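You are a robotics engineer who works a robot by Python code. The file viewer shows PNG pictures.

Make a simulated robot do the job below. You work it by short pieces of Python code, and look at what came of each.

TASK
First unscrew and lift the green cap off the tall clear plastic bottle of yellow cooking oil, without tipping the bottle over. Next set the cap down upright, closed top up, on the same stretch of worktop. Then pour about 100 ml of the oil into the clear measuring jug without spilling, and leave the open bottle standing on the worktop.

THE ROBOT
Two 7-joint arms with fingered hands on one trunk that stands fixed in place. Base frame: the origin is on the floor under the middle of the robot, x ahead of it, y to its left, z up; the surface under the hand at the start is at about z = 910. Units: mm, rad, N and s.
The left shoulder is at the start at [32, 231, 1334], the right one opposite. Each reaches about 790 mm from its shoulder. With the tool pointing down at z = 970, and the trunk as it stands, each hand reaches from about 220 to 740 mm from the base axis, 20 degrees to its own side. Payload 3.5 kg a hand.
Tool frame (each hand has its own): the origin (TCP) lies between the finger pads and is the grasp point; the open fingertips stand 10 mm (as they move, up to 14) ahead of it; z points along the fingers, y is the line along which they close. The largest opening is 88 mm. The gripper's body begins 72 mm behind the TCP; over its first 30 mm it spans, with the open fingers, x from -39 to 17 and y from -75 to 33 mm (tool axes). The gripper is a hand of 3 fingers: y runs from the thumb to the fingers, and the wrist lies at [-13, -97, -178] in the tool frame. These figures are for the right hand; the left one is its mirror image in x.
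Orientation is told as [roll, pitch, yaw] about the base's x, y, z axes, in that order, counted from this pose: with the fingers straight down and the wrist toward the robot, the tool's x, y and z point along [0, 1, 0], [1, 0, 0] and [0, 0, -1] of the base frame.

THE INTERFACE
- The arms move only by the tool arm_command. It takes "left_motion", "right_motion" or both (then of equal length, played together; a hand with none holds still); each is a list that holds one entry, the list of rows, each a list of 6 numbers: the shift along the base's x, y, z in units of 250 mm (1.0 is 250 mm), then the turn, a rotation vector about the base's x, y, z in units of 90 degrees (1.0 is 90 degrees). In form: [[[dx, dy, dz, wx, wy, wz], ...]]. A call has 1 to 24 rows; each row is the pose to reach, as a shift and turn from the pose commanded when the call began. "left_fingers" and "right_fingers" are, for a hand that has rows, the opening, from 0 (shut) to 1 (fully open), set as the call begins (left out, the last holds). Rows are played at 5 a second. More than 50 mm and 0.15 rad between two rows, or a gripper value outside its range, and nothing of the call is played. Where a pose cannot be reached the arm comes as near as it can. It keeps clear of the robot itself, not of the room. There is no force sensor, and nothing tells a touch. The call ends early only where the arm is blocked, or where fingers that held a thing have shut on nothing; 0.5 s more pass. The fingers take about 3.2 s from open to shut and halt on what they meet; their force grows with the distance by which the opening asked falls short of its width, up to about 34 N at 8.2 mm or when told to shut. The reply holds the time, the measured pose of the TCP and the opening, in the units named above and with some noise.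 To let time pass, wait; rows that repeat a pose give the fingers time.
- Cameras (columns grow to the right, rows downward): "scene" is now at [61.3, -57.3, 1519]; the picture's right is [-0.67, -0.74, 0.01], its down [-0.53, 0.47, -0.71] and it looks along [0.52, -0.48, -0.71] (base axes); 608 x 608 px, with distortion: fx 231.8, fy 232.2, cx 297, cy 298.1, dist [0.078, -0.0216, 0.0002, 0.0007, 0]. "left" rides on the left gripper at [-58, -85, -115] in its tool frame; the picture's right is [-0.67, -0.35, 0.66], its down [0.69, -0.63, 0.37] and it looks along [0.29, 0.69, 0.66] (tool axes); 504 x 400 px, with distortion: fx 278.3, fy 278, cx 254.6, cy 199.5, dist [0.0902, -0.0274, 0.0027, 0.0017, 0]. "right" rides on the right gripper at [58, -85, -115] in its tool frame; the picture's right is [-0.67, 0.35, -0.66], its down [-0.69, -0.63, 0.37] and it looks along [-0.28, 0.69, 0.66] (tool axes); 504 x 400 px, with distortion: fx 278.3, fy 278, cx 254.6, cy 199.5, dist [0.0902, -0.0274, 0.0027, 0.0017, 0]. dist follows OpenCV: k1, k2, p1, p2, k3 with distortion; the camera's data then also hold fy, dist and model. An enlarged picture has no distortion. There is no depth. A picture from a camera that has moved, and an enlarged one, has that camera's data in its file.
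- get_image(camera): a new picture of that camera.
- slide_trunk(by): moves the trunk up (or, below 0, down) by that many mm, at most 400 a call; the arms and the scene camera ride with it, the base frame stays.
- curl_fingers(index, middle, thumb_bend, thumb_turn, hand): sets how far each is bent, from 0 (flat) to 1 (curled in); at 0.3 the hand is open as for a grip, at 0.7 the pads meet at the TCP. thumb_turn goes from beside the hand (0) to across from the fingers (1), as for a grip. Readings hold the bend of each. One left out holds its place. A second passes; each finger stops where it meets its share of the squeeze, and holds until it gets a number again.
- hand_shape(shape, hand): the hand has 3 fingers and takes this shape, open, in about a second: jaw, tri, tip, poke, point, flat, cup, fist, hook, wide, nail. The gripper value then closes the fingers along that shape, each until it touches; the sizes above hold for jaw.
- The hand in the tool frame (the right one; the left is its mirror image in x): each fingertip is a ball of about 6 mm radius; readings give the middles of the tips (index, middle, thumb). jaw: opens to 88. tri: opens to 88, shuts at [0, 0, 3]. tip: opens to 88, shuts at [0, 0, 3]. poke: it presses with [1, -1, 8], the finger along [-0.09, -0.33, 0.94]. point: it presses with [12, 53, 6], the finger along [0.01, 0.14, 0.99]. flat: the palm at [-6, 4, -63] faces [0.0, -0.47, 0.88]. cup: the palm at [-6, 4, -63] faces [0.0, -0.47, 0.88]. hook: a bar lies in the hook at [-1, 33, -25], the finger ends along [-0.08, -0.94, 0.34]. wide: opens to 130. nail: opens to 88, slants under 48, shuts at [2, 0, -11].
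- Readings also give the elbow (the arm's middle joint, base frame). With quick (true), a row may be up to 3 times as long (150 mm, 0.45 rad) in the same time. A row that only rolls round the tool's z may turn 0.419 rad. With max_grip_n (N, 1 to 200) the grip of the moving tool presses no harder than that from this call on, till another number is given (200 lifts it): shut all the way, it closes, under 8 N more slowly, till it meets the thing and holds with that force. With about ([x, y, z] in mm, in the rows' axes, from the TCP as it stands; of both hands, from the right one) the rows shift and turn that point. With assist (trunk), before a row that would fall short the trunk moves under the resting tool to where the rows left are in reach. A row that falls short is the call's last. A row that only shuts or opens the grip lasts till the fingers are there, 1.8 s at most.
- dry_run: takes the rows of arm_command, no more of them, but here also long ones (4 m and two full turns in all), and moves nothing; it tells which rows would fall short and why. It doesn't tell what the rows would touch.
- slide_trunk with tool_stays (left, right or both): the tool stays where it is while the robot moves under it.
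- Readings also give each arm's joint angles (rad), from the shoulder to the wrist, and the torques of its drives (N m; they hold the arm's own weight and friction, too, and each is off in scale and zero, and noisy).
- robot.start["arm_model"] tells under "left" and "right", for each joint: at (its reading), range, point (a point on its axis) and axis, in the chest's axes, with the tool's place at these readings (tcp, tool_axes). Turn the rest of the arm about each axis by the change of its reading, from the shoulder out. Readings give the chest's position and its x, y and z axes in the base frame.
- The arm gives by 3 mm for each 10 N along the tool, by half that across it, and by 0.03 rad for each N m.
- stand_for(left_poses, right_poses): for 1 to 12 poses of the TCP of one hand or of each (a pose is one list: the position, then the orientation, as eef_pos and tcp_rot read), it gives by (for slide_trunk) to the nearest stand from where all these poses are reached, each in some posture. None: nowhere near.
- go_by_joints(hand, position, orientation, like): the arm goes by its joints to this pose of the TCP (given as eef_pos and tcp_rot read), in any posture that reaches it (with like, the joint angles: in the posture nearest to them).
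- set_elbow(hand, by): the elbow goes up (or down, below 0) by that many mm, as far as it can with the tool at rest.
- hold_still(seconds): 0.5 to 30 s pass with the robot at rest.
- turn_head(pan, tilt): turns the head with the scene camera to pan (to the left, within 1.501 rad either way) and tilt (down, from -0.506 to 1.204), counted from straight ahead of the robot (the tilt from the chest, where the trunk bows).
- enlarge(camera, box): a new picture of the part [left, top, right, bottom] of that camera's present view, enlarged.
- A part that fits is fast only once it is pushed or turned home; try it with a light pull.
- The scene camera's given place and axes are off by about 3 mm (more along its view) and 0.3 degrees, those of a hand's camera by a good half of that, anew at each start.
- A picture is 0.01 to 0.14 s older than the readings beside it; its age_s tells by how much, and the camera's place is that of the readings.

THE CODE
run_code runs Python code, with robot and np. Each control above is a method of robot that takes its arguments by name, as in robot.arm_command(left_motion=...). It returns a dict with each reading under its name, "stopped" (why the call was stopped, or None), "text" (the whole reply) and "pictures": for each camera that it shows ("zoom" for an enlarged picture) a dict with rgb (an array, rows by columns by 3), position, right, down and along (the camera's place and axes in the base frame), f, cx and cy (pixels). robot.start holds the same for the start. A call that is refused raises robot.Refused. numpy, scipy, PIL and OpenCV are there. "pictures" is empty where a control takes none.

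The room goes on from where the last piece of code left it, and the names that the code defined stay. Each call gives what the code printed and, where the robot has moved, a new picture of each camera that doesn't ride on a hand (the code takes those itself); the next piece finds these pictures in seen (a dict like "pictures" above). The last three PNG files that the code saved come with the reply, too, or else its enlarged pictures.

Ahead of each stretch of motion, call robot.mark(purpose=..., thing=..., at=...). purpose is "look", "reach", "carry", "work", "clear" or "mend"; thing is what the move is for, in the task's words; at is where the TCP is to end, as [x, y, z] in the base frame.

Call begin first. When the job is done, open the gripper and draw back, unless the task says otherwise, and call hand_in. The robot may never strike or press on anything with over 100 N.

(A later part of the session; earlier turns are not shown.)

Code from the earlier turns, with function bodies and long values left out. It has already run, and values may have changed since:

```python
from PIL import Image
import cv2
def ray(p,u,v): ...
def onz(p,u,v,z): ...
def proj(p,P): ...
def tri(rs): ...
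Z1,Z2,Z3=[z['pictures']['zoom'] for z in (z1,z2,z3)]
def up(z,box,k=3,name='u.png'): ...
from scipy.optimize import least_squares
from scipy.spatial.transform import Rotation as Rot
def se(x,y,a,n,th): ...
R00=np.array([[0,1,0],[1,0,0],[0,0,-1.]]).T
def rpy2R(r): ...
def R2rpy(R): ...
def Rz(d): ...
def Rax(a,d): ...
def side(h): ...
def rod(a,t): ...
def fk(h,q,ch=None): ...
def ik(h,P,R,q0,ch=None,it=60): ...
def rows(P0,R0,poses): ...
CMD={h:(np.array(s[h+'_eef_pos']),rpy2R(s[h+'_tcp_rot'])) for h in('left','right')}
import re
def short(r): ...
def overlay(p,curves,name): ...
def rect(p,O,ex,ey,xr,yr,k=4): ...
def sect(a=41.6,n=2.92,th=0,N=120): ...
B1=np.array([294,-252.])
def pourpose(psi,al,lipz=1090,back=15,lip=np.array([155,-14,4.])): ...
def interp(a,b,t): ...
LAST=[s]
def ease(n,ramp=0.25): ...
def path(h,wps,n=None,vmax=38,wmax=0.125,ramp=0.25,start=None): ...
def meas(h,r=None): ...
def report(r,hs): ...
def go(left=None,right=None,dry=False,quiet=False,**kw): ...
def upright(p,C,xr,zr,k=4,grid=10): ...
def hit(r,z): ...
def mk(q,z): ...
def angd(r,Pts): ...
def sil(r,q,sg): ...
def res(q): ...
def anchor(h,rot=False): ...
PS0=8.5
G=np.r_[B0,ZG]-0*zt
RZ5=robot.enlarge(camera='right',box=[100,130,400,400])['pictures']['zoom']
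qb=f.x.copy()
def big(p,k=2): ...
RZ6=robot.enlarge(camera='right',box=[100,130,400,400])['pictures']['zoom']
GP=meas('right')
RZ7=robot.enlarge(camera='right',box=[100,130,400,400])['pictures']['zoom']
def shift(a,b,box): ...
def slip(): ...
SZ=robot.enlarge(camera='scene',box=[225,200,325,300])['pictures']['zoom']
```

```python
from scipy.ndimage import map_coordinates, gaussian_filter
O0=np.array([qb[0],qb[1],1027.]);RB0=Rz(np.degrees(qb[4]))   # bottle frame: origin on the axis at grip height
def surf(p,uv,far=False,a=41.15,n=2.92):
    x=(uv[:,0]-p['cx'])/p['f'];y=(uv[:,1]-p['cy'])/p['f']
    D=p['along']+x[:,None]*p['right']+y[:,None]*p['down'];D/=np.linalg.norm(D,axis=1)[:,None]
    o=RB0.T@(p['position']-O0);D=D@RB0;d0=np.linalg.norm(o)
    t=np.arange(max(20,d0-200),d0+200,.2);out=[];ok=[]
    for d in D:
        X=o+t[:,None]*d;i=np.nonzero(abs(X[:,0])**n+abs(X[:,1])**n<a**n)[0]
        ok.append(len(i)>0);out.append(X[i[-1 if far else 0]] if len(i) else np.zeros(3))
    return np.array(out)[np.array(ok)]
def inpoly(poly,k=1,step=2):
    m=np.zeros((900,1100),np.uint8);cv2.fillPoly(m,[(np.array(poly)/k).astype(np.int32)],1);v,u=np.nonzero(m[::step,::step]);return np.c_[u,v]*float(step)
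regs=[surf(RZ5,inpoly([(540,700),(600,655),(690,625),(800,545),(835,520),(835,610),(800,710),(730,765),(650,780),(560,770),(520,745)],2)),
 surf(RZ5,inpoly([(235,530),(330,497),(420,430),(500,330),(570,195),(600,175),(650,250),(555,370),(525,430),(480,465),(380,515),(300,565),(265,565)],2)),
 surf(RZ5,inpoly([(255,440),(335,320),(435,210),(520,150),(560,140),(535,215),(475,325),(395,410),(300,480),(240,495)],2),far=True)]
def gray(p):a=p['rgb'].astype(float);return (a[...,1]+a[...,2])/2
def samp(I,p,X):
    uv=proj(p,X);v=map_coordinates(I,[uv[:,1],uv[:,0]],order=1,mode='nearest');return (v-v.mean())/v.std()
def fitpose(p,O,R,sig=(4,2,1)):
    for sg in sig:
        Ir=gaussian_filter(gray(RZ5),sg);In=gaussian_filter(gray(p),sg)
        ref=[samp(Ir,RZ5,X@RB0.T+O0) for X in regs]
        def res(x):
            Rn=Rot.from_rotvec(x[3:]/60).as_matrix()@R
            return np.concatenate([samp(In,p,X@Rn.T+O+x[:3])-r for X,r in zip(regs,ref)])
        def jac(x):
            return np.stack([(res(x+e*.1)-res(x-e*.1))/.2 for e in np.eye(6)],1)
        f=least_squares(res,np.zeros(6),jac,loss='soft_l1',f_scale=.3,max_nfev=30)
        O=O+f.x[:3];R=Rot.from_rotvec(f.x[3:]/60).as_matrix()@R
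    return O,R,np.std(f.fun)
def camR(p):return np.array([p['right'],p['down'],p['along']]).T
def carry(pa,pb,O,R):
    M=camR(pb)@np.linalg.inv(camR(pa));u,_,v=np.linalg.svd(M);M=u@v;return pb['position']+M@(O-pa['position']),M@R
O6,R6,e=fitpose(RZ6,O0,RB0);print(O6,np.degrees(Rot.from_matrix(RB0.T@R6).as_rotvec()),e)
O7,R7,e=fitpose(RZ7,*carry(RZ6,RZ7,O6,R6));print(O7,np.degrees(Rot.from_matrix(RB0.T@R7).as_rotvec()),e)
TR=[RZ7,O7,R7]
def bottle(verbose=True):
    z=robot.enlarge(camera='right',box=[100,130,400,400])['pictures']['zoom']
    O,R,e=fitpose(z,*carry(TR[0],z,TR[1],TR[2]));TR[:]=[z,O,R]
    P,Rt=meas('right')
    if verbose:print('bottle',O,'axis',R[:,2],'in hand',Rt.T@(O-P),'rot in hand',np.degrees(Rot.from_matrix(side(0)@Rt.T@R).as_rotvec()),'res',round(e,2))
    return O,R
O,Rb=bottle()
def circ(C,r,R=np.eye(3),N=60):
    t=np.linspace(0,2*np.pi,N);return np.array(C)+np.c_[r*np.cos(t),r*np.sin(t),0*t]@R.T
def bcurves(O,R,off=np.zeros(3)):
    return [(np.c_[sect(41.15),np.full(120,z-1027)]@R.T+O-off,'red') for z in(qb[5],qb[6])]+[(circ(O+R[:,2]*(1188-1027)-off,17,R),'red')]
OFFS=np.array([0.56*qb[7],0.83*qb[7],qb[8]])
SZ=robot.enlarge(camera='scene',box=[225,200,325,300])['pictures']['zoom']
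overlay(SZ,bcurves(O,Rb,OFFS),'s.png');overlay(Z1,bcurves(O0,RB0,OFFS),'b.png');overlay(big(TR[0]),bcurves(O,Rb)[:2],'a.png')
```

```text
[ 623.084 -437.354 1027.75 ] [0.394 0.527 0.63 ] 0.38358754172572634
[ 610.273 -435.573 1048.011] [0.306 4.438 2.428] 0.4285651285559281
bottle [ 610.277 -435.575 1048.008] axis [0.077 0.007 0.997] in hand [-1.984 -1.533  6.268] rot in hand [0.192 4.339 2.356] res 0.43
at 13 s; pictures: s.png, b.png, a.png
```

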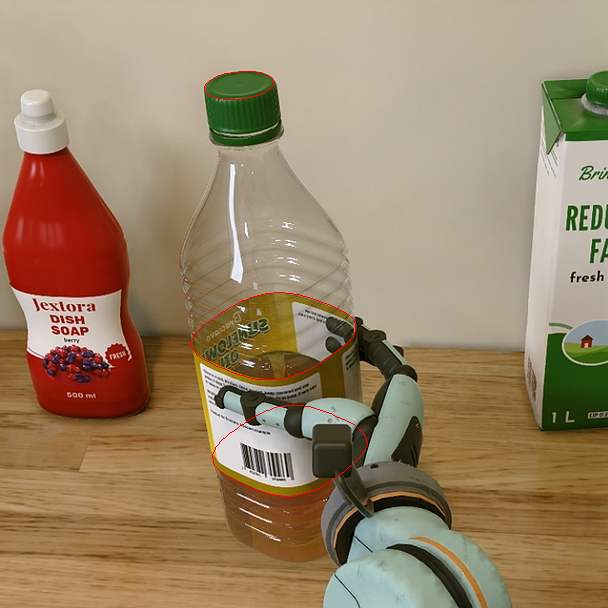

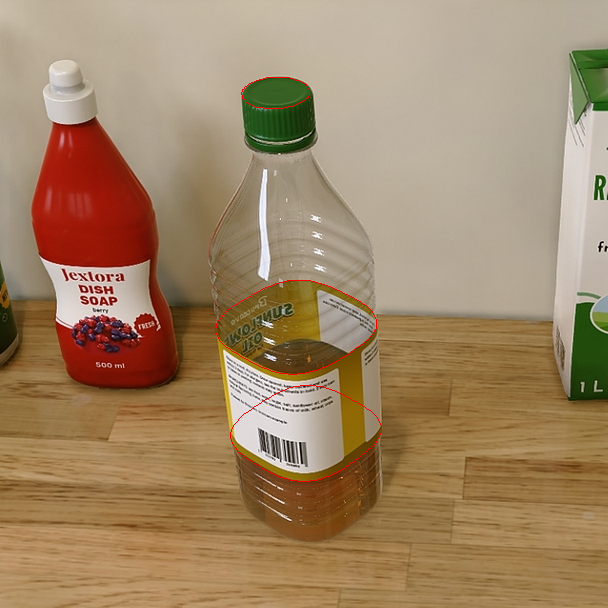

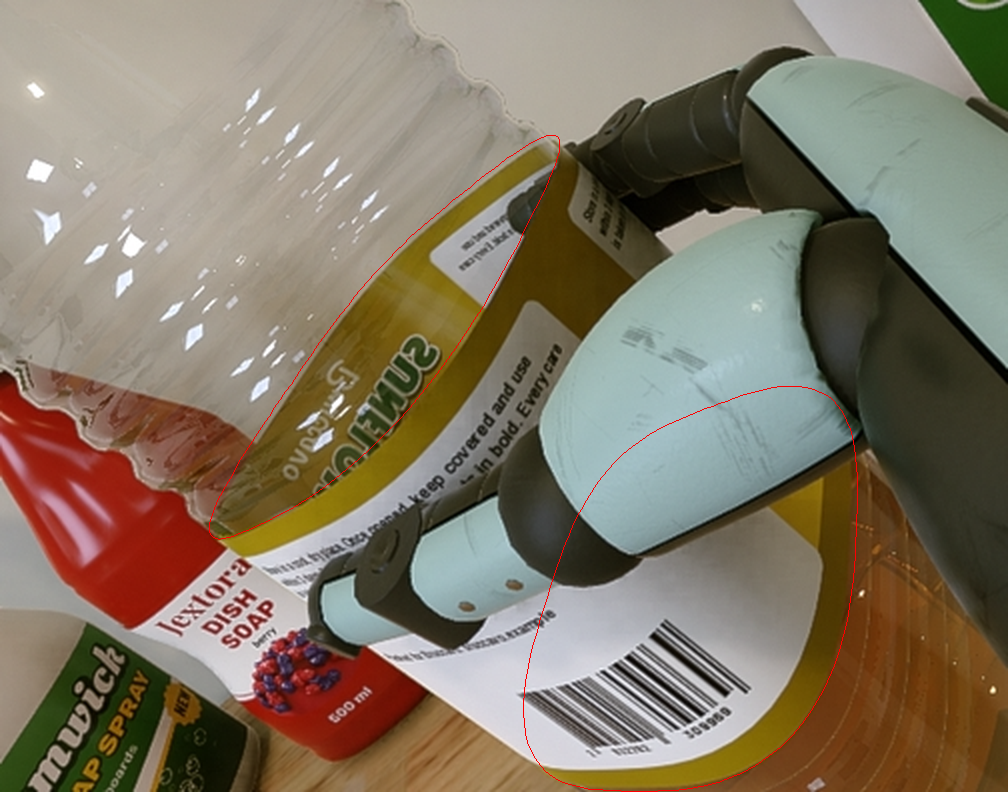

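```python
def inhand():
    P,Rt=meas('right');return Rt.T@(TR[1]-P),Rt.T@TR[2]
def tool_for(O,Rb,ih):
    Rt=Rb@ih[1].T;return np.array(O,float)-Rt@ih[0],Rt
anchor('right',True);anchor('left')
ih=inhand()
wr=[tool_for([440,-372,1052],Rz(24),ih),tool_for([338,-314,1050],Rz(38),ih),tool_for([*B1,1038],Rz(47),ih)]
YA=-138
wl=[([*B1,1250],Rz(YA)@R00)]
pl=path('left',wl,n=24);pr=path('right',wr,n=24)
if go(left=pl,right=pr,dry=True):
    r=go(left=pl,right=pr,left_fingers=0.7)
    O,Rb=bottle()
    L1=robot.get_image(camera='left')['pictures']['left'];overlay(big(L1),bcurves(O,Rb),'l.png')
    SZ=robot.enlarge(camera='scene',box=[200,230,400,430])['pictures']['zoom'];overlay(SZ,bcurves(O,Rb,OFFS),'s.png')
```

```text
24 every row is in reach
left fingertips at the last pose, as now bent (base frame): [[252.0, -280.0, 1250.0], [261.0, -291.0, 1249.0], [329.0, -218.0, 1251.0]]
right fingertips at the last pose, as now bent (base frame): [[324.0, -287.0, 1044.0], [326.0, -286.0, 1030.0], [264.0, -226.0, 1039.0]]
t 19.9 stopped None
left [ 293.  -250.6 1253.4] err [-1.   1.4  3.4] [-0.204 -0.03   0.089] w 63.5 bend [0.42, 0.42, 0.41, 0.99] 
  tips [[-5.0, 36.8, 3.4], [9.4, 37.2, 2.8], [0.2, -37.1, 3.3]] elbow [290.8, 79.1, 1385.1] 
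  q [1.904, -0.056, -1.108, 0.92, 2.724, -1.66, -0.538] tau [10.8, 7.71, 3.31, -0.27, 0.3, 0.15, 0.27]
right [ 291.4 -258.1 1038.8] err [ 0.878 -0.514 -0.707] [ 0.213  0.175 -0.075] w 76.0 bend [0.37, 0.36, 0.35, 0.99] 
  tips [[3.3, 43.3, 2.9], [-10.9, 43.7, 4.5], [-1.5, -42.4, 2.6]] elbow [-179.9, -329.8, 1084.6] 
  q [-0.726, 0.38, -0.112, 2.201, 0.084, 0.248, 1.689] tau [-1.63, 2.24, 2.43, 8.1, 0.18, 1.35, 0.04]
["left joints allow a turn about the tool's z of: [0.0, -1.222]", "right joints allow a turn about the tool's z of: [2.793, -6.283]"]
bottle [ 295.784 -251.049 1036.56 ] axis [0.009 0.011 1.   ] in hand [-2.854 -1.941  7.876] rot in hand [-0.136  5.186  2.885] res 0.67
at 20 s; pictures: scene, l.png, s.png
```

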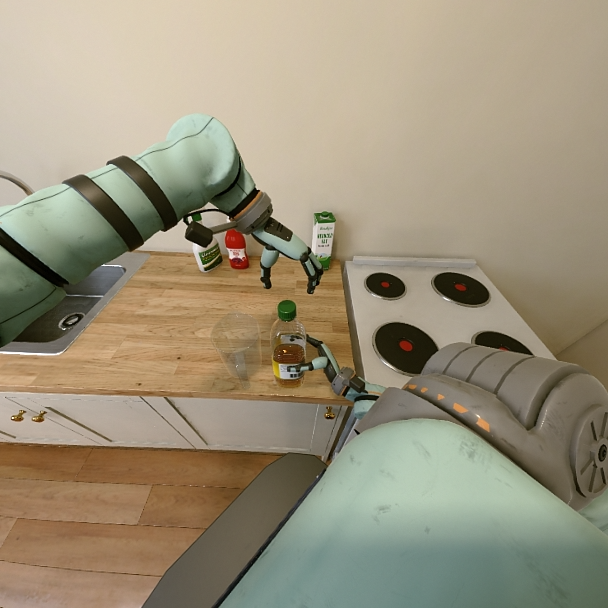

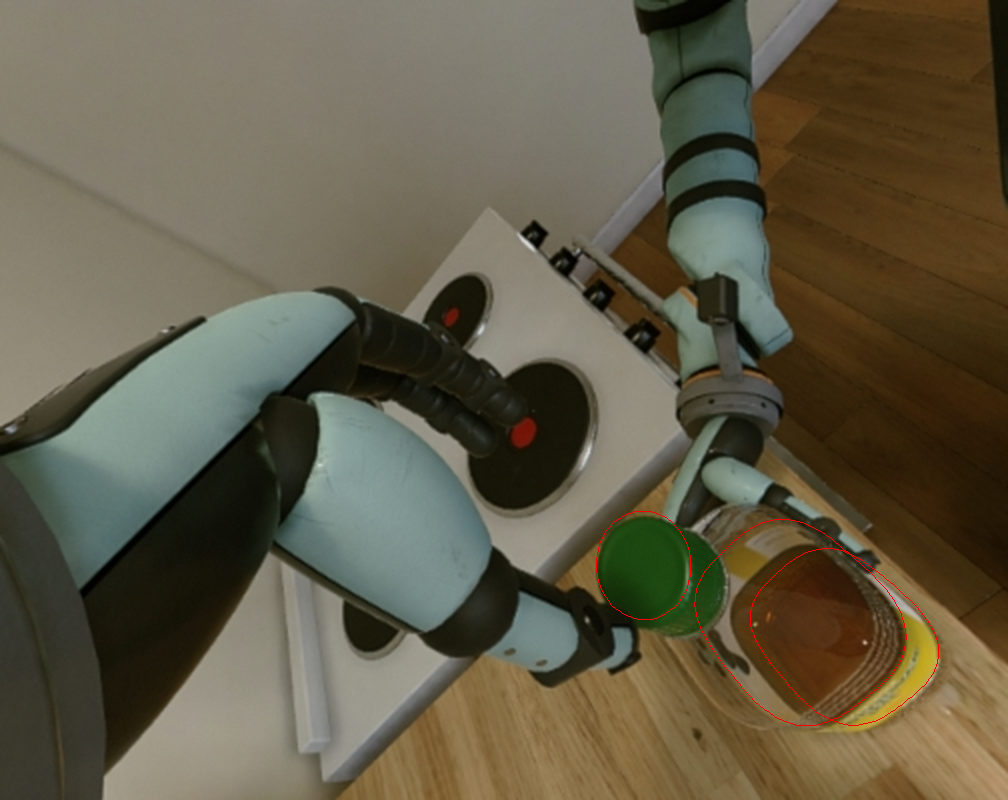

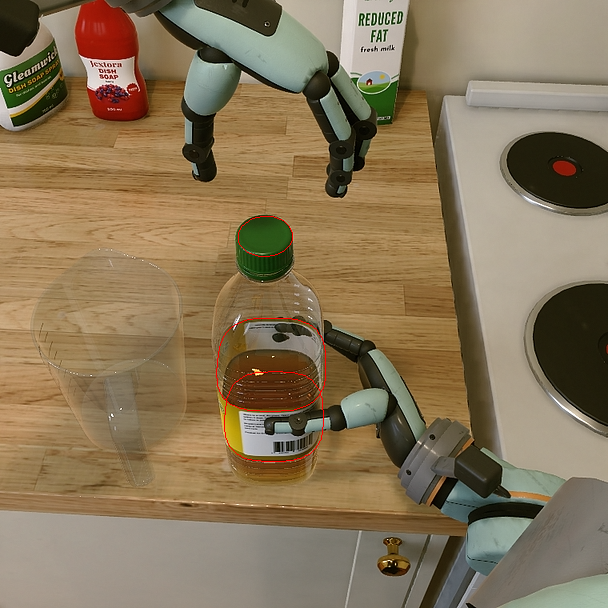

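```python
anchor('right',True);anchor('left')
ih=inhand();B1=np.array([295.5,-251.])
pr=path('right',[tool_for([*B1,1024.5],Rz(47.5),ih)],n=5)
pl=path('left',[([*B1,1212],Rz(YA)@R00)],n=5)
r=go(left=pl,right=pr)
O,Rb=bottle()
def looks(O,Rb):
    global LZ,SZ
    LZ=robot.enlarge(camera='left',box=[220,190,380,320])['pictures']['zoom'];overlay(big(LZ),bcurves(O,Rb)[2:],'l.png')
    SZ=robot.enlarge(camera='scene',box=[237,270,337,370])['pictures']['zoom'];overlay(SZ,bcurves(O,Rb,OFFS)[2:],'s.png')
looks(O,Rb)
```

```text
t 21.2 stopped None
left [ 294.7 -250.3 1210.8] err [-0.8  0.7 -1.2] [-0.204 -0.03   0.032] w 63.5 bend [0.42, 0.42, 0.41, 0.99] 
  tips [[-5.0, 36.8, 3.4], [9.4, 37.2, 2.8], [-0.5, -38.0, 3.7]] elbow [292.6, 83.3, 1379.1] 
  q [1.897, -0.04, -1.276, 0.962, 2.779, -1.508, -0.67] tau [10.24, 7.03, 3.39, -1.01, 0.3, 0.09, 0.28]
right [ 293.2 -258.6 1028.7] err [ 2.096 -0.521  2.078] [0.006 0.023 0.054] w 76.4 bend [0.37, 0.37, 0.34, 0.98] 
  tips [[4.0, 43.1, 3.5], [-9.8, 41.9, 5.6], [-0.7, -42.6, 2.8]] elbow [-176.6, -330.2, 1087.0] 
  q [-0.716, 0.375, -0.12, 2.154, 0.072, 0.302, 1.679] tau [-3.04, 2.67, 2.05, 5.9, 0.14, 0.66, -0.03]
["left joints allow a turn about the tool's z of: [0.0, -0.873]", "right joints allow a turn about the tool's z of: [1.571, -6.283]"]
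bottle [ 296.737 -251.148 1027.796] axis [-0.009 -0.006  1.   ] in hand [-1.613 -2.807  7.641] rot in hand [-0.297  4.561  2.577] res 0.71
at 21 s; pictures: scene, l.png, s.png
```

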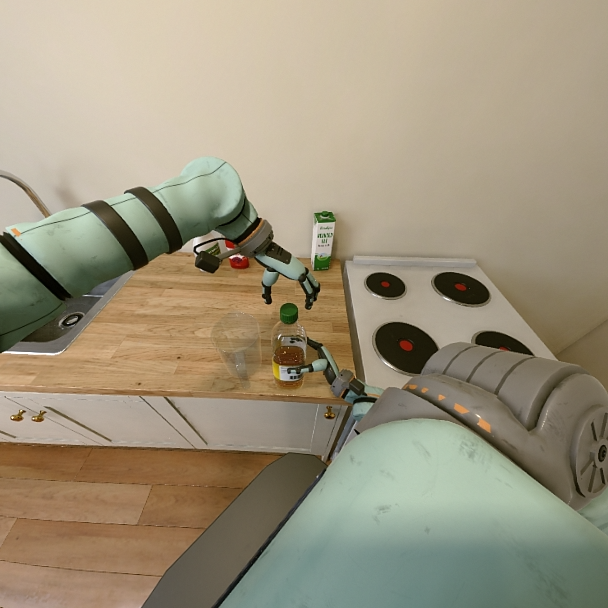

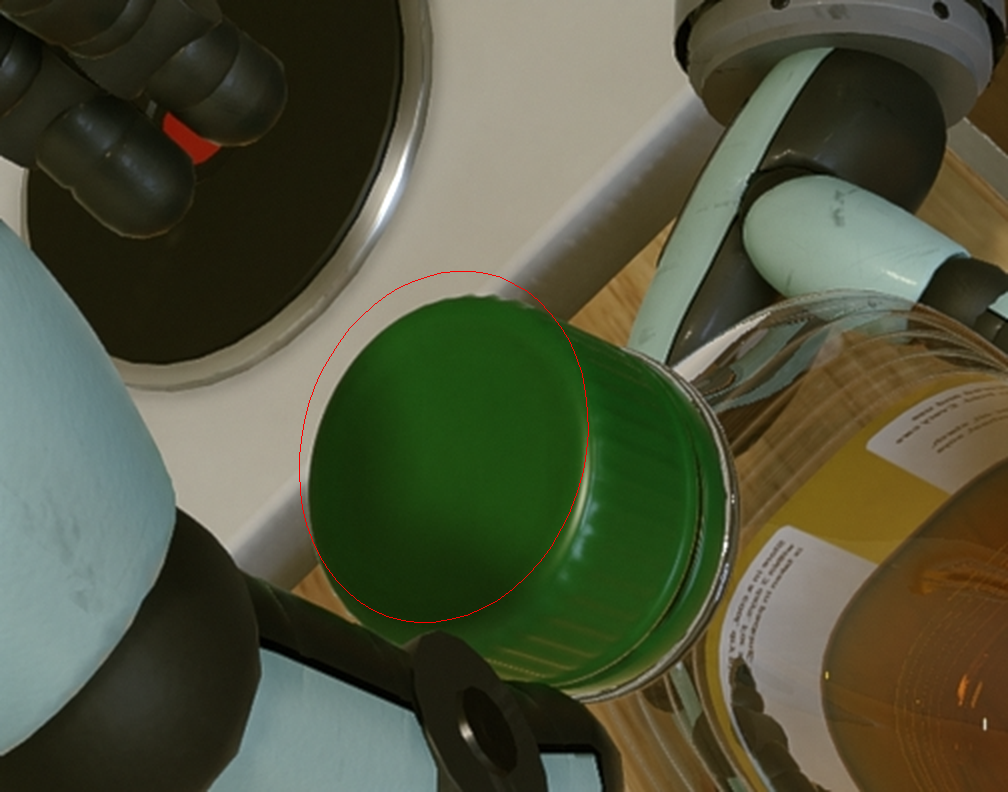

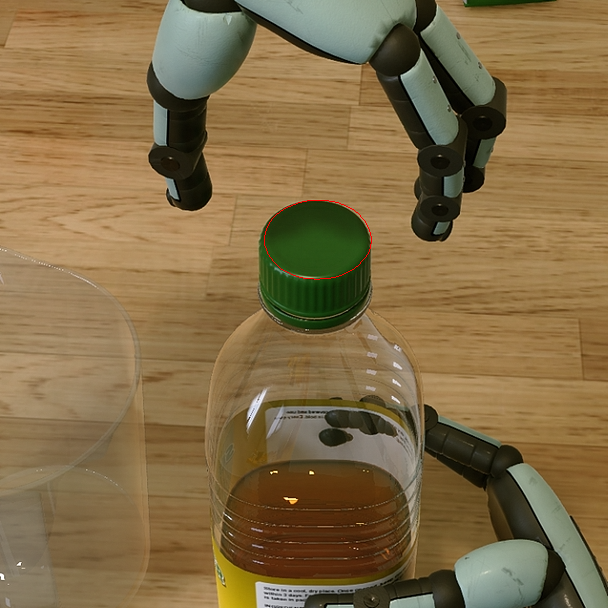

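```python
BL=big(LZ)
Pl,Rl=meas('left');tips=np.array(LAST[0]['left_fingertips'])@Rl.T+Pl
print('tips left cam',proj(BL,tips));print('tips scene',proj(SZ,tips),proj(SZ,tips-OFFS))
o,d=ray(SZ,315,240)
print(tri([ray(BL,452,466),(o+OFFS,d)]),tri([ray(BL,452,466),(o,d)]), O+Rb[:,2]*161)
C=np.array([297,-250,1181.])
hs=list(range(-138,-5,8))
go(left=[(C,Rz(h)@R00) for h in hs],dry=True);print(hs)
hs=list(range(-138,-165,-3))
go(left=[(C,Rz(h)@R00) for h in hs],dry=True);print(hs)
```

```text
tips left cam [[225.912  86.733]
 [129.479 175.155]
 [538.535 777.35 ]]
tips scene [[427.75  212.622]
 [432.408 177.624]
 [186.154 183.228]] [[431.737 223.176]
 [436.268 188.231]
 [192.04  193.822]]
(array([ 297.18 , -252.295, 1185.901]), [np.float64(0.42940137590083466), np.float64(0.42940137590088817)]) (array([ 296.461, -254.229, 1181.646]), [np.float64(0.5289842153379759), np.float64(0.5289842153381326)]) [ 295.286 -252.139 1188.787]
17 left hand would fall short: row 15, 16, 17 (row 15: the arm would meet the robot's body; short by 0.0 mm and 0.052 rad; no clear posture reaches the last pose from here; it does with the tool turned by [-0.262, 0.052, 0.0] rad about the base axes; with assist the robot looks for a place from which the rows are in reach)
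left fingertips at the last pose, as now bent (base frame): [[331.0, -262.0, 1177.0], [334.0, -248.0, 1177.0], [258.0, -244.0, 1177.0]]
[-138, -130, -122, -114, -106, -98, -90, -82, -74, -66, -58, -50, -42, -34, -26, -18, -10]
9 left hand would fall short: row 4, 5, 6, 7, 8, 9 (row 4: the arm would meet the robot's body; short by 0.0 mm and 0.052 rad; no clear posture reaches the last pose from here; it does with the tool turned by [-0.122, -0.227, 0.0] rad about the base axes; with assist the robot looks for a place from which the rows are in reach)
left fingertips at the last pose, as now bent (base frame): [[259.0, -257.0, 1177.0], [263.0, -271.0, 1177.0], [332.0, -239.0, 1177.0]]
[-138, -141, -144, -147, -150, -153, -156, -159, -162]
at 21 s; pictures: scene
```

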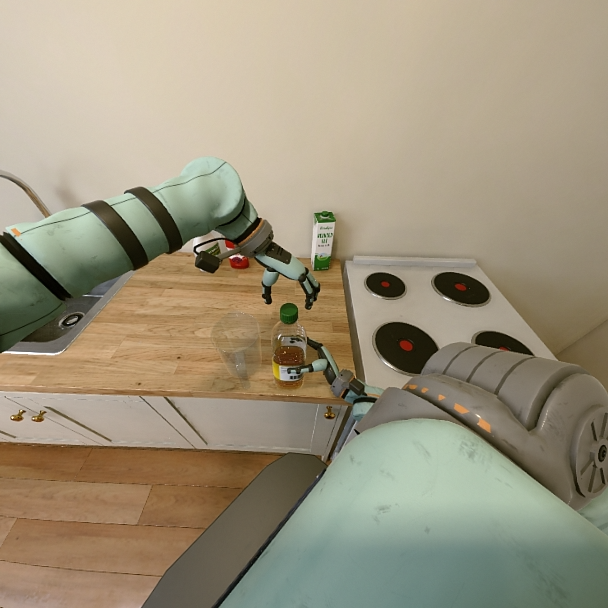

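```python
anchor('left')
CAP=np.array([297.,-252.]);ZC=1181.5
def cappose(y,z): 
    R=Rz(y)@R00;return np.r_[CAP,z]-R[:,0]*1.0,R
YA,YB=-141,-32
robot.mark(purpose='reach',thing='green cap',at=[297.,-252.,ZC])
r=go(left=path('left',[cappose(YA,ZC)],n=5),quiet=True)
r=go(left=[CMD['left']],left_fingers=0)
O,Rb=bottle();looks(O,Rb);LZa=LZ;SZa=SZ
```

```text
t 24.8 stopped None
left [ 294.2 -250.7 1181.6] err [-2.171  0.523  0.1  ] [0.114 0.314 0.338] w 21.8 bend [0.6, 0.58, 0.55, 1.0] 
  tips [[-5.9, 16.9, 2.8], [8.5, 19.3, 3.3], [-0.8, -22.0, 2.1]] elbow [294.7, 74.5, 1358.7] 
  q [1.841, -0.086, -1.283, 0.922, 2.751, -1.527, -0.73] tau [10.33, 8.14, 3.31, -0.49, 0.18, 0.05, 0.26]
["left joints allow a turn about the tool's z of: [0.0, -0.873]"]
bottle [ 297.053 -251.352 1027.73 ] axis [-0.006 -0.007  1.   ] in hand [-1.272 -2.676  7.673] rot in hand [-0.127  4.615  2.691] res 0.72
at 25 s; pictures: scene, l.png, s.png
```

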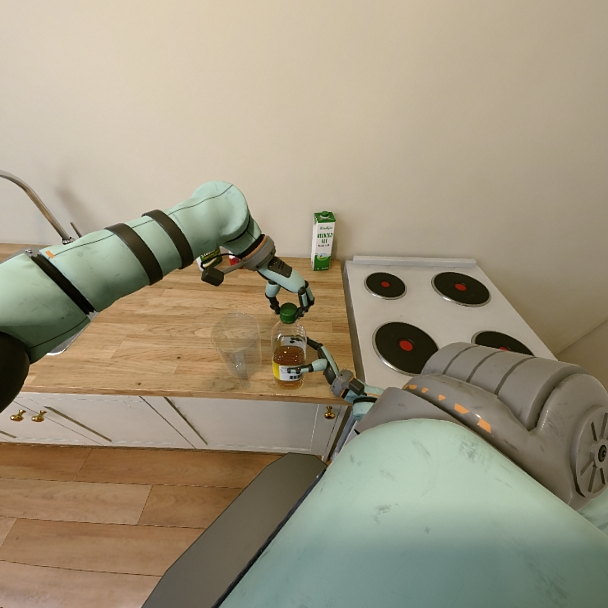

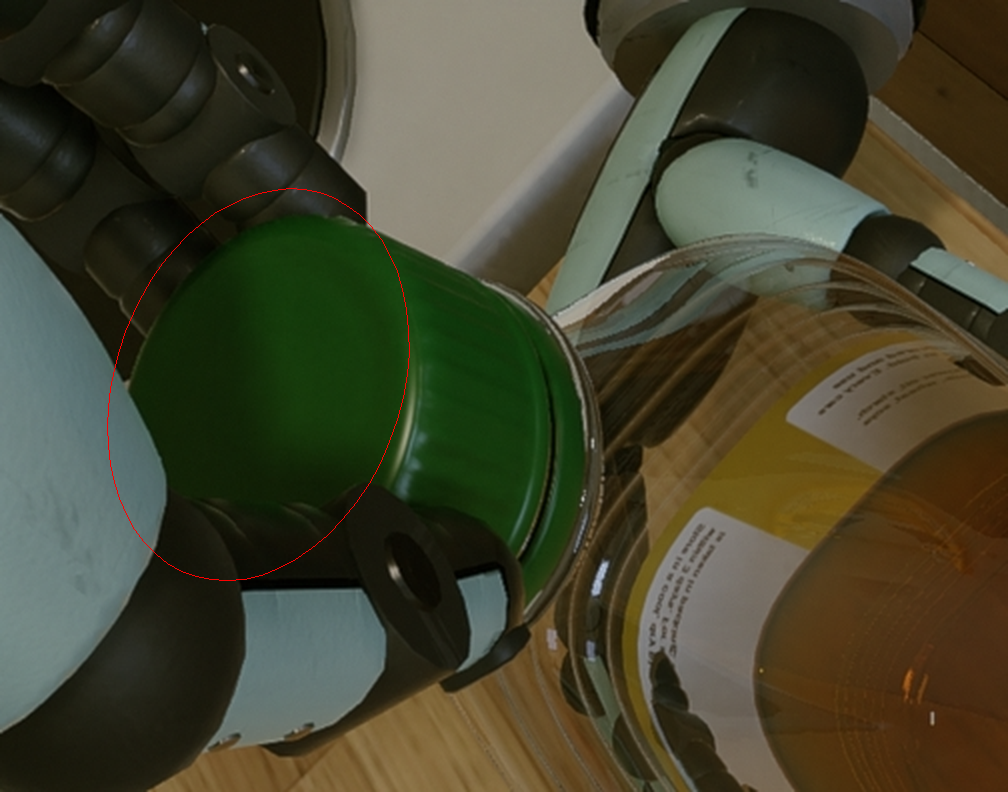

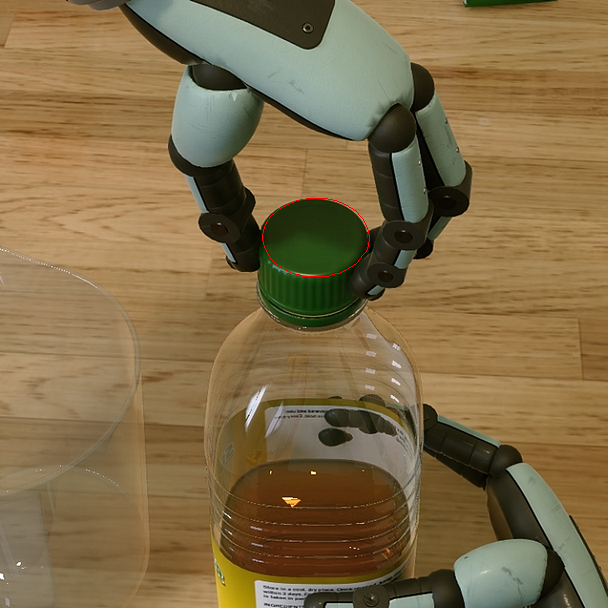

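```python
CAPC=np.array([298.5,-251.5,0])
def twist(deg,n,dz=0,ramp=0.2):
    P,R=CMD['left'];return [(CAPC+Rz(deg*t)@(P-CAPC)+[0,0,dz*t],Rz(deg*t)@R) for t in ease(n,ramp)]
robot.mark(purpose='work',thing='green cap',at=[297.,-252.,ZC+1])
r=go(left=twist(30,8,0.3))
O,Rb=bottle();looks(O,Rb);report(r,['right'])
```

```text
t 26.9 stopped None
left [ 295.  -252.6 1183.3] err [-1.517 -0.275  1.5  ] [ 0.052  0.288 -1.013] w 19.4 bend [0.64, 0.58, 0.6, 1.0] 
  tips [[-8.2, 12.7, 2.6], [10.2, 20.4, 3.0], [10.1, -21.8, 1.1]] elbow [312.9, 121.0, 1385.7] 
  q [1.883, 0.091, -1.395, 1.286, 2.417, -1.019, -0.264] tau [10.54, 8.46, 3.86, -3.27, -0.32, 0.44, 0.56]
["left joints allow a turn about the tool's z of: [0.524, -0.524]"]
bottle [ 295.148 -252.618 1027.429] axis [ 0.013 -0.013  1.   ] in hand [-0.305 -1.615  5.825] rot in hand [0.534 5.018 3.551] res 0.71
t 26.9 stopped None
right [ 292.2 -257.9 1027.2] err [1.096 0.179 0.578] [0.208 0.387 0.743] w 76.5 bend [0.37, 0.36, 0.35, 0.98] 
  tips [[3.6, 42.8, 2.4], [-9.7, 42.0, 5.4], [0.8, -42.3, 3.3]] elbow [-176.4, -333.5, 1084.7] 
  q [-0.71, 0.394, -0.122, 2.15, 0.079, 0.3, 1.689] tau [-4.52, 2.8, 0.74, 5.11, -0.18, 0.25, -0.27]
["left joints allow a turn about the tool's z of: [0.524, -0.524]"]
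at 27 s; pictures: scene, l.png, s.png
```

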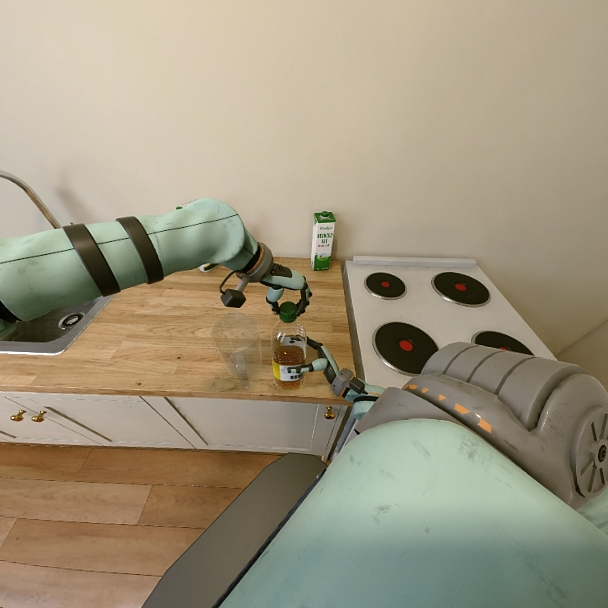

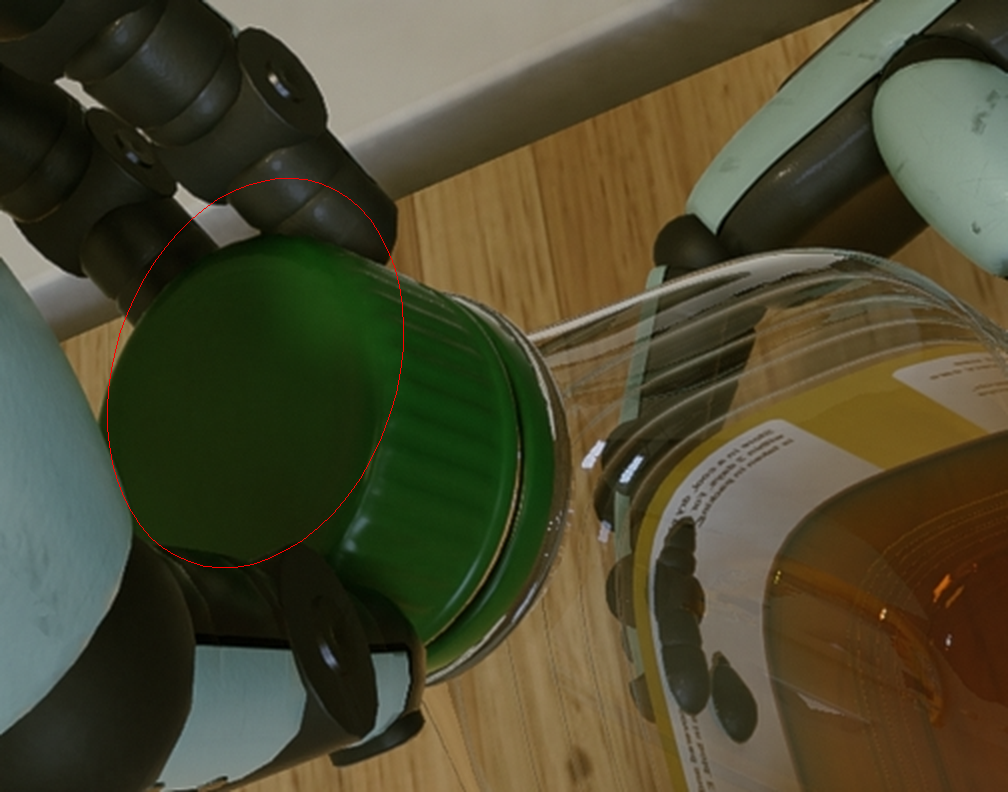

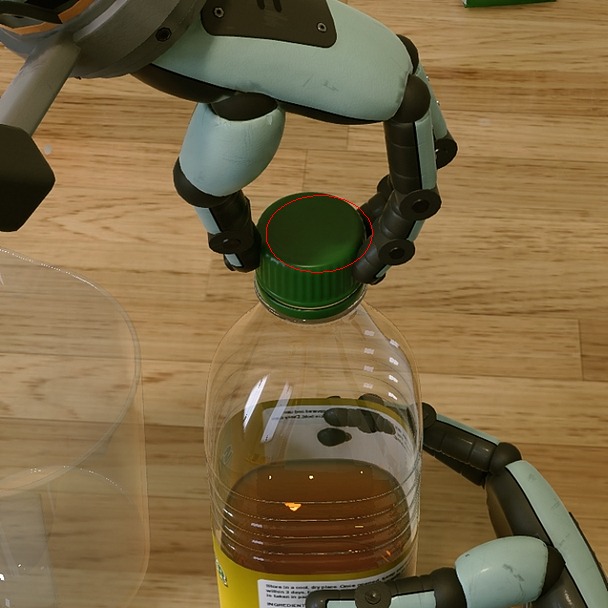

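```python
LZb=LZ;SZb=SZ
r=go(left=twist(18,6,0.1))
O,Rb=bottle();looks(O,Rb);report(r,['right'])
```

```text
t 28.3 stopped stopped in row 3 (left hand): the held thing left the tool; the commanded pose is now the measured one
left [ 292.9 -254.1 1182.6] err [-3.969 -1.203  0.7  ] [ -0.34    0.053 -11.622] w 0.1 bend [0.75, 0.73, 0.79, 0.94] 
  tips [[-4.6, -6.8, -1.2], [9.4, -2.5, 0.0], [-14.2, 10.0, -4.5]] elbow [305.0, 122.7, 1402.1] 
  q [1.936, 0.117, -1.449, 1.353, 2.34, -0.899, -0.113] tau [9.96, 8.58, 3.02, -1.91, -0.1, -0.36, 0.25]
["left joints allow a turn about the tool's z of: [0.524, -0.349]", 'stopped in row 3 (left hand): the held thing left the tool; the commanded pose is now the measured one']
bottle [ 296.437 -247.717 1028.566] axis [0.075 0.084 0.994] in hand [-1.968 -3.553  6.026] rot in hand [-0.545 11.197  3.707] res 0.85
t 28.3 stopped stopped in row 3 (left hand): the held thing left the tool; the commanded pose is now the measured one
right [ 294.6 -254.6 1030. ] err [3.496 3.479 3.378] [-0.155  0.509  0.401] w 76.8 bend [0.37, 0.37, 0.35, 0.98] 
  tips [[5.7, 41.5, 2.7], [-9.7, 42.0, 5.4], [-0.5, -42.0, 3.3]] elbow [-176.1, -327.8, 1084.1] 
  q [-0.709, 0.379, -0.126, 2.168, 0.08, 0.272, 1.684] tau [-4.48, 2.1, 2.88, 3.96, 0.11, 0.0, -0.2]
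["left joints allow a turn about the tool's z of: [0.524, -0.349]", 'stopped in row 3 (left hand): the held thing left the tool; the commanded pose is now the measured one']
at 28 s; pictures: scene, l.png, s.png
```

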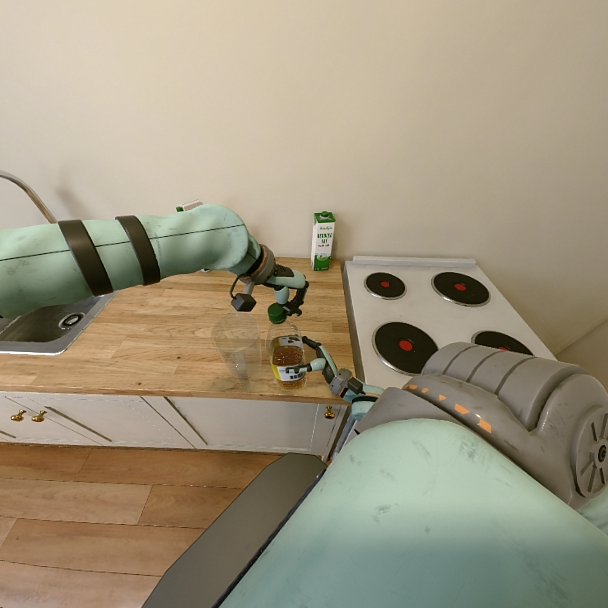

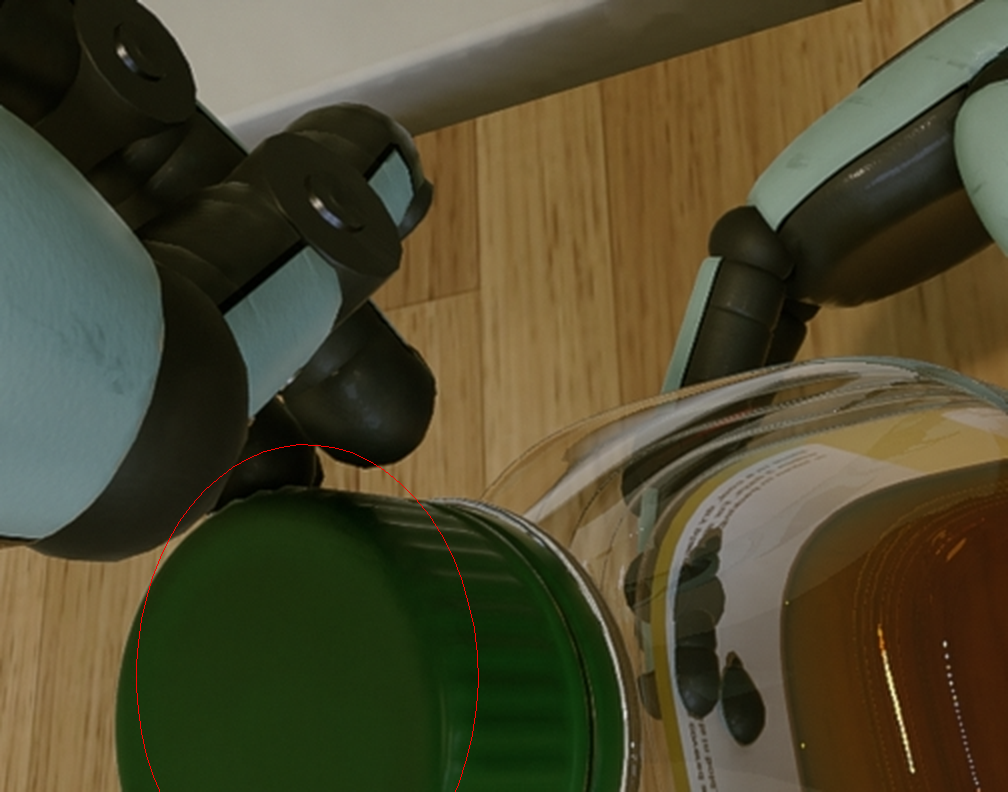

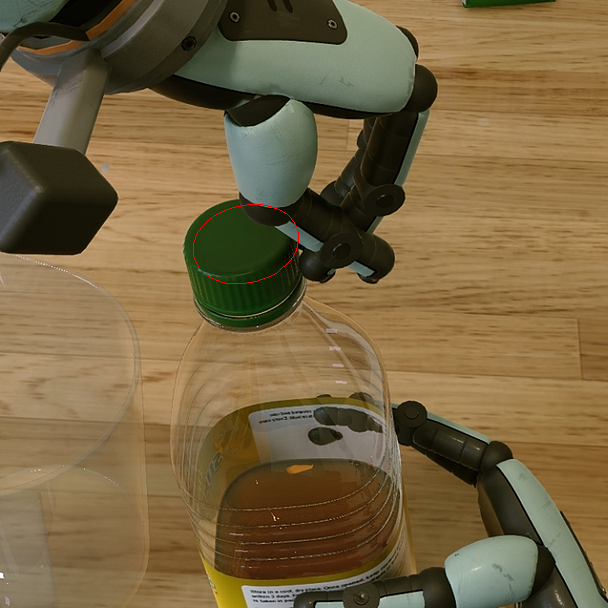

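```python
anchor('left',True)
P,R=CMD['left']
robot.mark(purpose='mend',thing='green cap',at=[float(x) for x in P+[-4,-6,38]])
r=go(left=path('left',[(P+[-3,-4,6],R),(P+[-4,-6,38],R)],n=6))
O,Rb=bottle();report(r,['right'])
SZ=robot.enlarge(camera='scene',box=[205,270,355,420])['pictures']['zoom'];overlay(SZ,bcurves(O,Rb,OFFS)[2:],'s.png');overlay(big(TR[0]),bcurves(O,Rb)[:2],'a.png')
```

```text
t 30.7 stopped None
left [ 291.3 -262.2 1219.3] err [ 2.4 -2.1 -1.3] [ 0.111 -0.029  0.   ] w 0.5 bend [0.76, 0.75, 0.73, 0.93] 
  tips [[-4.7, -6.8, -3.4], [8.7, -8.0, -2.6], [-16.1, 3.1, -2.9]] elbow [300.7, 115.7, 1418.1] 
  q [1.988, 0.117, -1.388, 1.306, 2.405, -0.986, -0.089] tau [9.85, 8.4, 3.86, -1.5, 0.15, 0.15, 0.26]
["left joints allow a turn about the tool's z of: [0.524, -0.349]"]
bottle [ 297.085 -249.361 1027.006] axis [0.028 0.047 0.999] in hand [-2.761 -2.658  7.073] rot in hand [-0.897  8.241  3.63 ] res 0.7
t 30.7 stopped None
right [ 293.8 -256.4 1029.1] err [2.696 1.679 2.478] [0.087 0.103 0.226] w 76.8 bend [0.37, 0.37, 0.34, 0.99] 
  tips [[3.6, 41.8, 2.8], [-9.7, 42.0, 5.4], [-0.9, -43.2, 2.7]] elbow [-175.1, -331.7, 1081.7] 
  q [-0.712, 0.377, -0.124, 2.162, 0.077, 0.284, 1.682] tau [-2.08, 1.8, 1.61, 6.56, -0.02, 0.75, -0.13]
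["left joints allow a turn about the tool's z of: [0.524, -0.349]"]
at 31 s; pictures: scene, s.png, a.png
```

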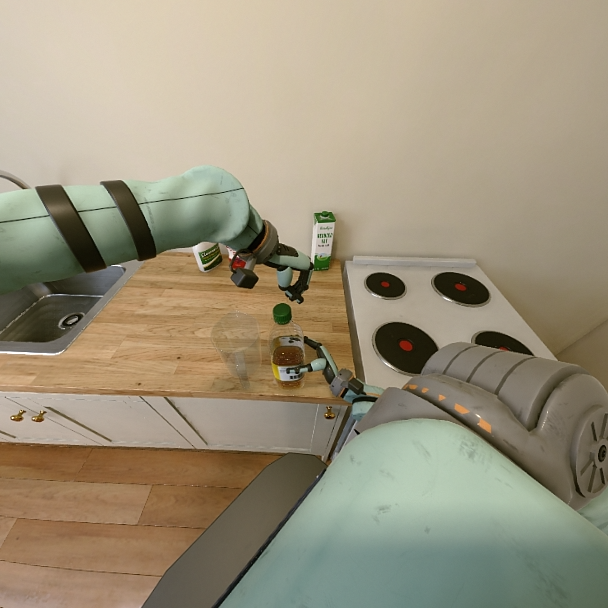

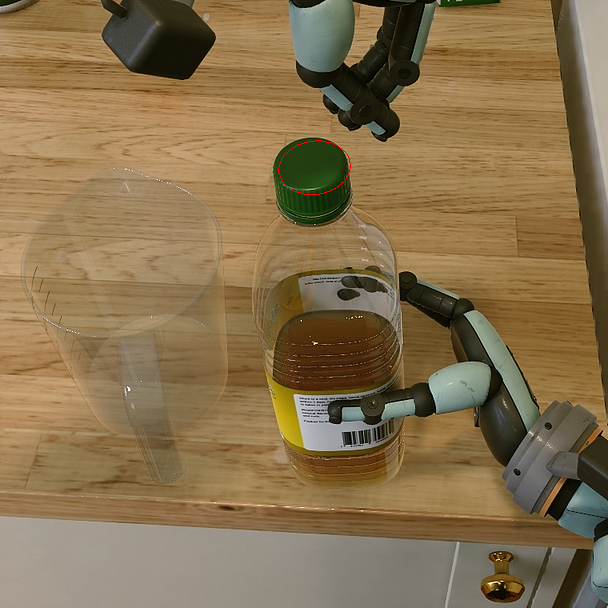

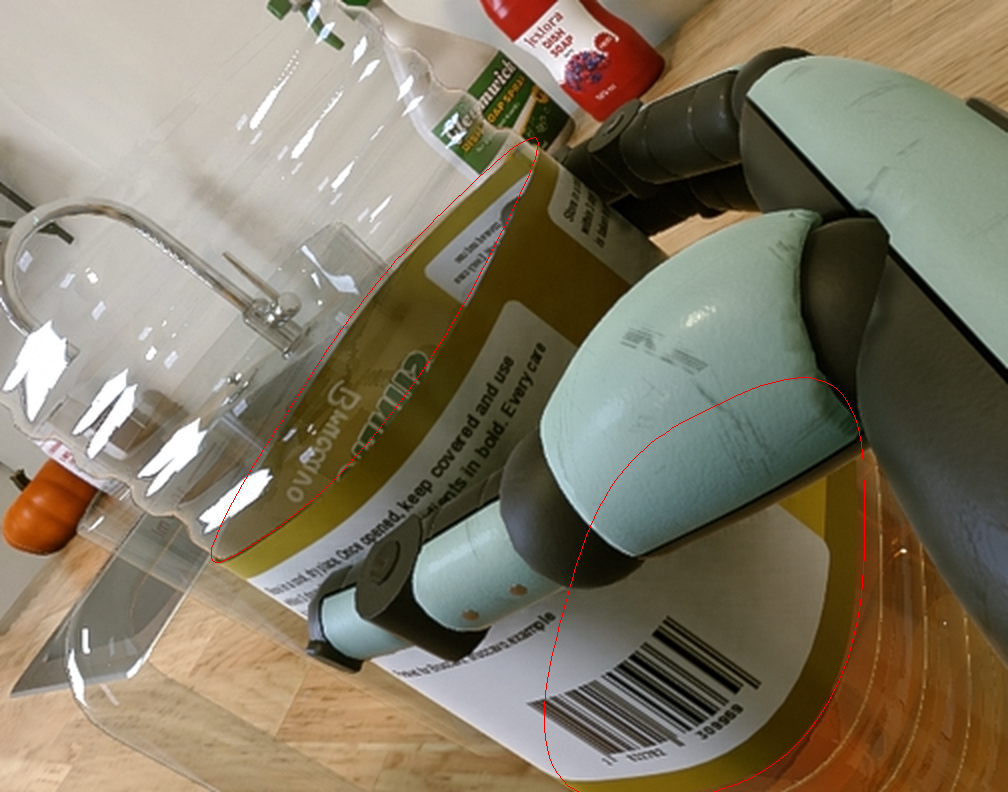

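```python
def sideL(h,pitch):
    c,s_=np.cos(np.radians(pitch)),np.sin(np.radians(pitch));z=np.array([c,0,-s_]);y=np.array([0,1.,0])
    return Rz(h)@np.array([np.cross(y,z),y,z]).T
anchor('left',True)
C=np.array([294,-254,1180.])
for pitch in(0,20,35):
    for sg in(-1,1):
        hs=[-110+sg*8*i for i in range(14)]
        seq=[(C+6*sideL(h,0)[:,2],sideL(h,pitch)) for h in hs]
        r=robot.dry_run(left_motion=[rows(*CMD['left'],seq)]);m=re.search(r'rows? (\d+)',r['text'])
        print(pitch,sg,hs[int(m.group(1))-1] if m else None,r['text'].split('\n')[0].split('(',1)[-1][:160])
q=np.array(LAST[0]['left_joint angles']);a=CMD['left']
for h in(-165,-140,-110,-80,-60):
    b=(C,sideL(h,20))
    for t in np.linspace(0,1,15)[1:]: q,e=ik('left',*interp(a,b,t),q)
    a=b;pts=fk('left',q)[2];print(h,q,round(e,3),pts[3],pts[5])
```

```text
0 -1 -182 row 10: the arm would meet the robot's body; short by 1.0 mm and 0.14 rad; no clear posture reaches the last pose from here; with assist the robot looks for a p
0 1 -54 row 8: the arm would meet the robot's body; short by 1.0 mm and 0.07 rad; no clear posture reaches the last pose from here; with assist the robot looks for a pl
20 -1 -190 row 11: the arm would meet the robot's body; short by 0.0 mm and 0.192 rad; no clear posture reaches the last pose from here; with assist the robot looks for a 
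20 1 -54 row 8: the arm would meet the robot's body; short by 1.0 mm and 0.052 rad; no clear posture reaches the last pose from here; with assist the robot looks for a p
35 -1 -190 row 11: the arm would meet the robot's body; short by 1.0 mm and 0.087 rad; no clear posture reaches the last pose from here; with assist the robot looks for a 
35 1 -62 row 7: the arm would meet the robot's body; short by 1.0 mm and 0.157 rad; no clear posture reaches the last pose from here; with assist the robot looks for a p
-165 [ 1.382  0.02  -1.179  1.025  2.83  -1.169  0.268] 0.0 [ 312.467  143.68  1242.367] [ 434.565 -116.01  1228.876]
-140 [ 1.444  0.283 -1.413  1.566  2.452 -0.276  0.427] 0.0 [ 332.821  212.645 1273.486] [ 363.081  -69.528 1228.875]
-110 [ 1.931  0.242 -1.857  1.923  2.663  0.854  0.277] 0.0 [ 317.854  160.173 1404.984] [ 261.586  -59.701 1228.878]
-80 [ 1.849  0.039 -1.674  1.966  2.832  1.708 -0.267] 0.0 [ 308.394  109.594 1364.09 ] [ 168.779 -101.94  1228.87 ]
-60 [ 1.915 -0.168 -1.611  1.806  2.832  2.193 -0.418] 0.001 [ 275.633   52.657 1359.097] [ 124.264 -153.854 1228.853]
at 31 s; pictures: scene
```

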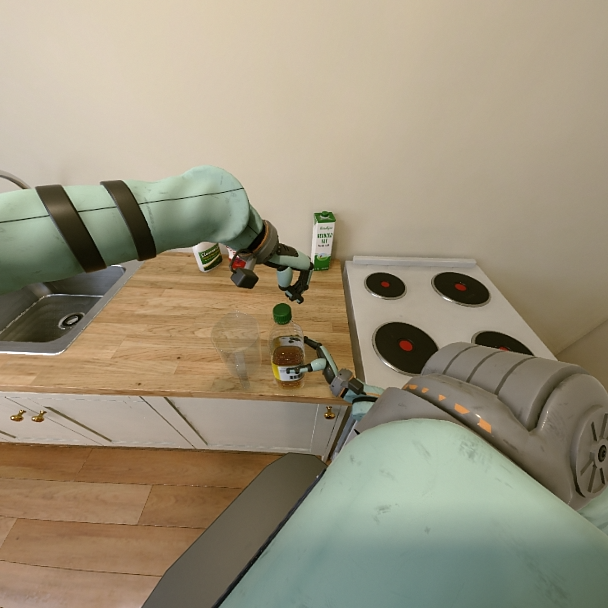

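```python
anchor('right',True)
PS1=np.degrees(np.arctan2(Rb[1,0],Rb[0,0]));print(PS1, np.degrees(np.arctan2(CMD['right'][1][1,2],CMD['right'][1][0,2])))
PIT=15;HA=-174
robot.mark(purpose='mend',thing='bottle of cooking oil',at=[297.,-251.,1027.])
pl=path('left',[([296,-254,1218],sideL(HA,PIT))],n=15)
pr=[CMD['right']]*6+path('right',[(CMD['right'][0]+[-2,-1,-2],side(PS1-1))],n=9)
if go(left=pl,right=pr,dry=True):
    r=go(left=pl,right=pr,left_fingers=0.7,right_fingers=1)
    O,Rb=bottle()
    SZ=robot.enlarge(camera='scene',box=[205,270,355,420])['pictures']['zoom'];overlay(SZ,bcurves(O,Rb,OFFS)[2:],'s.png');overlay(big(TR[0]),bcurves(O,Rb)[:2],'a.png')
    L1=robot.get_image(camera='left')['pictures']['left'];overlay(big(L1),bcurves(O,Rb),'l.png')
```

```text
48.43057802294215 44.814649572695025
15 every row is in reach
left fingertips at the last pose, as now bent (base frame): [[297.0, -245.0, 1225.0], [298.0, -244.0, 1212.0], [294.0, -256.0, 1235.0]]
right fingertips at the last pose, as now bent (base frame): [[325.0, -282.0, 1031.0], [326.0, -281.0, 1017.0], [262.0, -225.0, 1026.0]]
t 34.0 stopped None
left [ 295.5 -252.1 1218.5] err [-0.5  1.9  0.5] [-0.159 -0.132 -0.053] w 60.4 bend [0.4, 0.42, 0.43, 0.99] 
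  tips [[-0.5, 39.0, 2.2], [9.5, 38.2, 3.0], [-0.1, -37.9, 1.7]] elbow [296.5, 98.9, 1246.0] 
  q [1.41, -0.138, -0.934, 0.752, 2.88, -1.597, 0.435] tau [11.59, 2.99, 2.39, 2.59, 0.6, 0.05, 0.26]
right [ 291.5 -257.7 1026.7] err [-0.3 -0.3 -0.4] [ 0.371  0.047 -0.174] w 129.3 bend [0.13, 0.15, 0.0, 1.0] 
  tips [[6.1, 70.2, -11.7], [-9.1, 70.4, -10.8], [-0.2, -71.1, -13.4]] elbow [-173.6, -352.2, 1093.2] 
  q [-0.719, 0.45, -0.117, 2.194, 0.093, 0.206, 1.705] tau [-3.19, 2.93, 2.1, 5.57, -0.02, 0.44, -0.17]
["left joints allow a turn about the tool's z of: [0.175, -1.047]", "right joints allow a turn about the tool's z of: [2.793, -6.283]"]
bottle [ 293.141 -252.813 1027.094] axis [-0.     0.002  1.   ] in hand [ 0.363 -2.114  4.705] rot in hand [-0.35   0.303  2.008] res 0.63
at 34 s; pictures: scene, s.png, a.png, l.png
```

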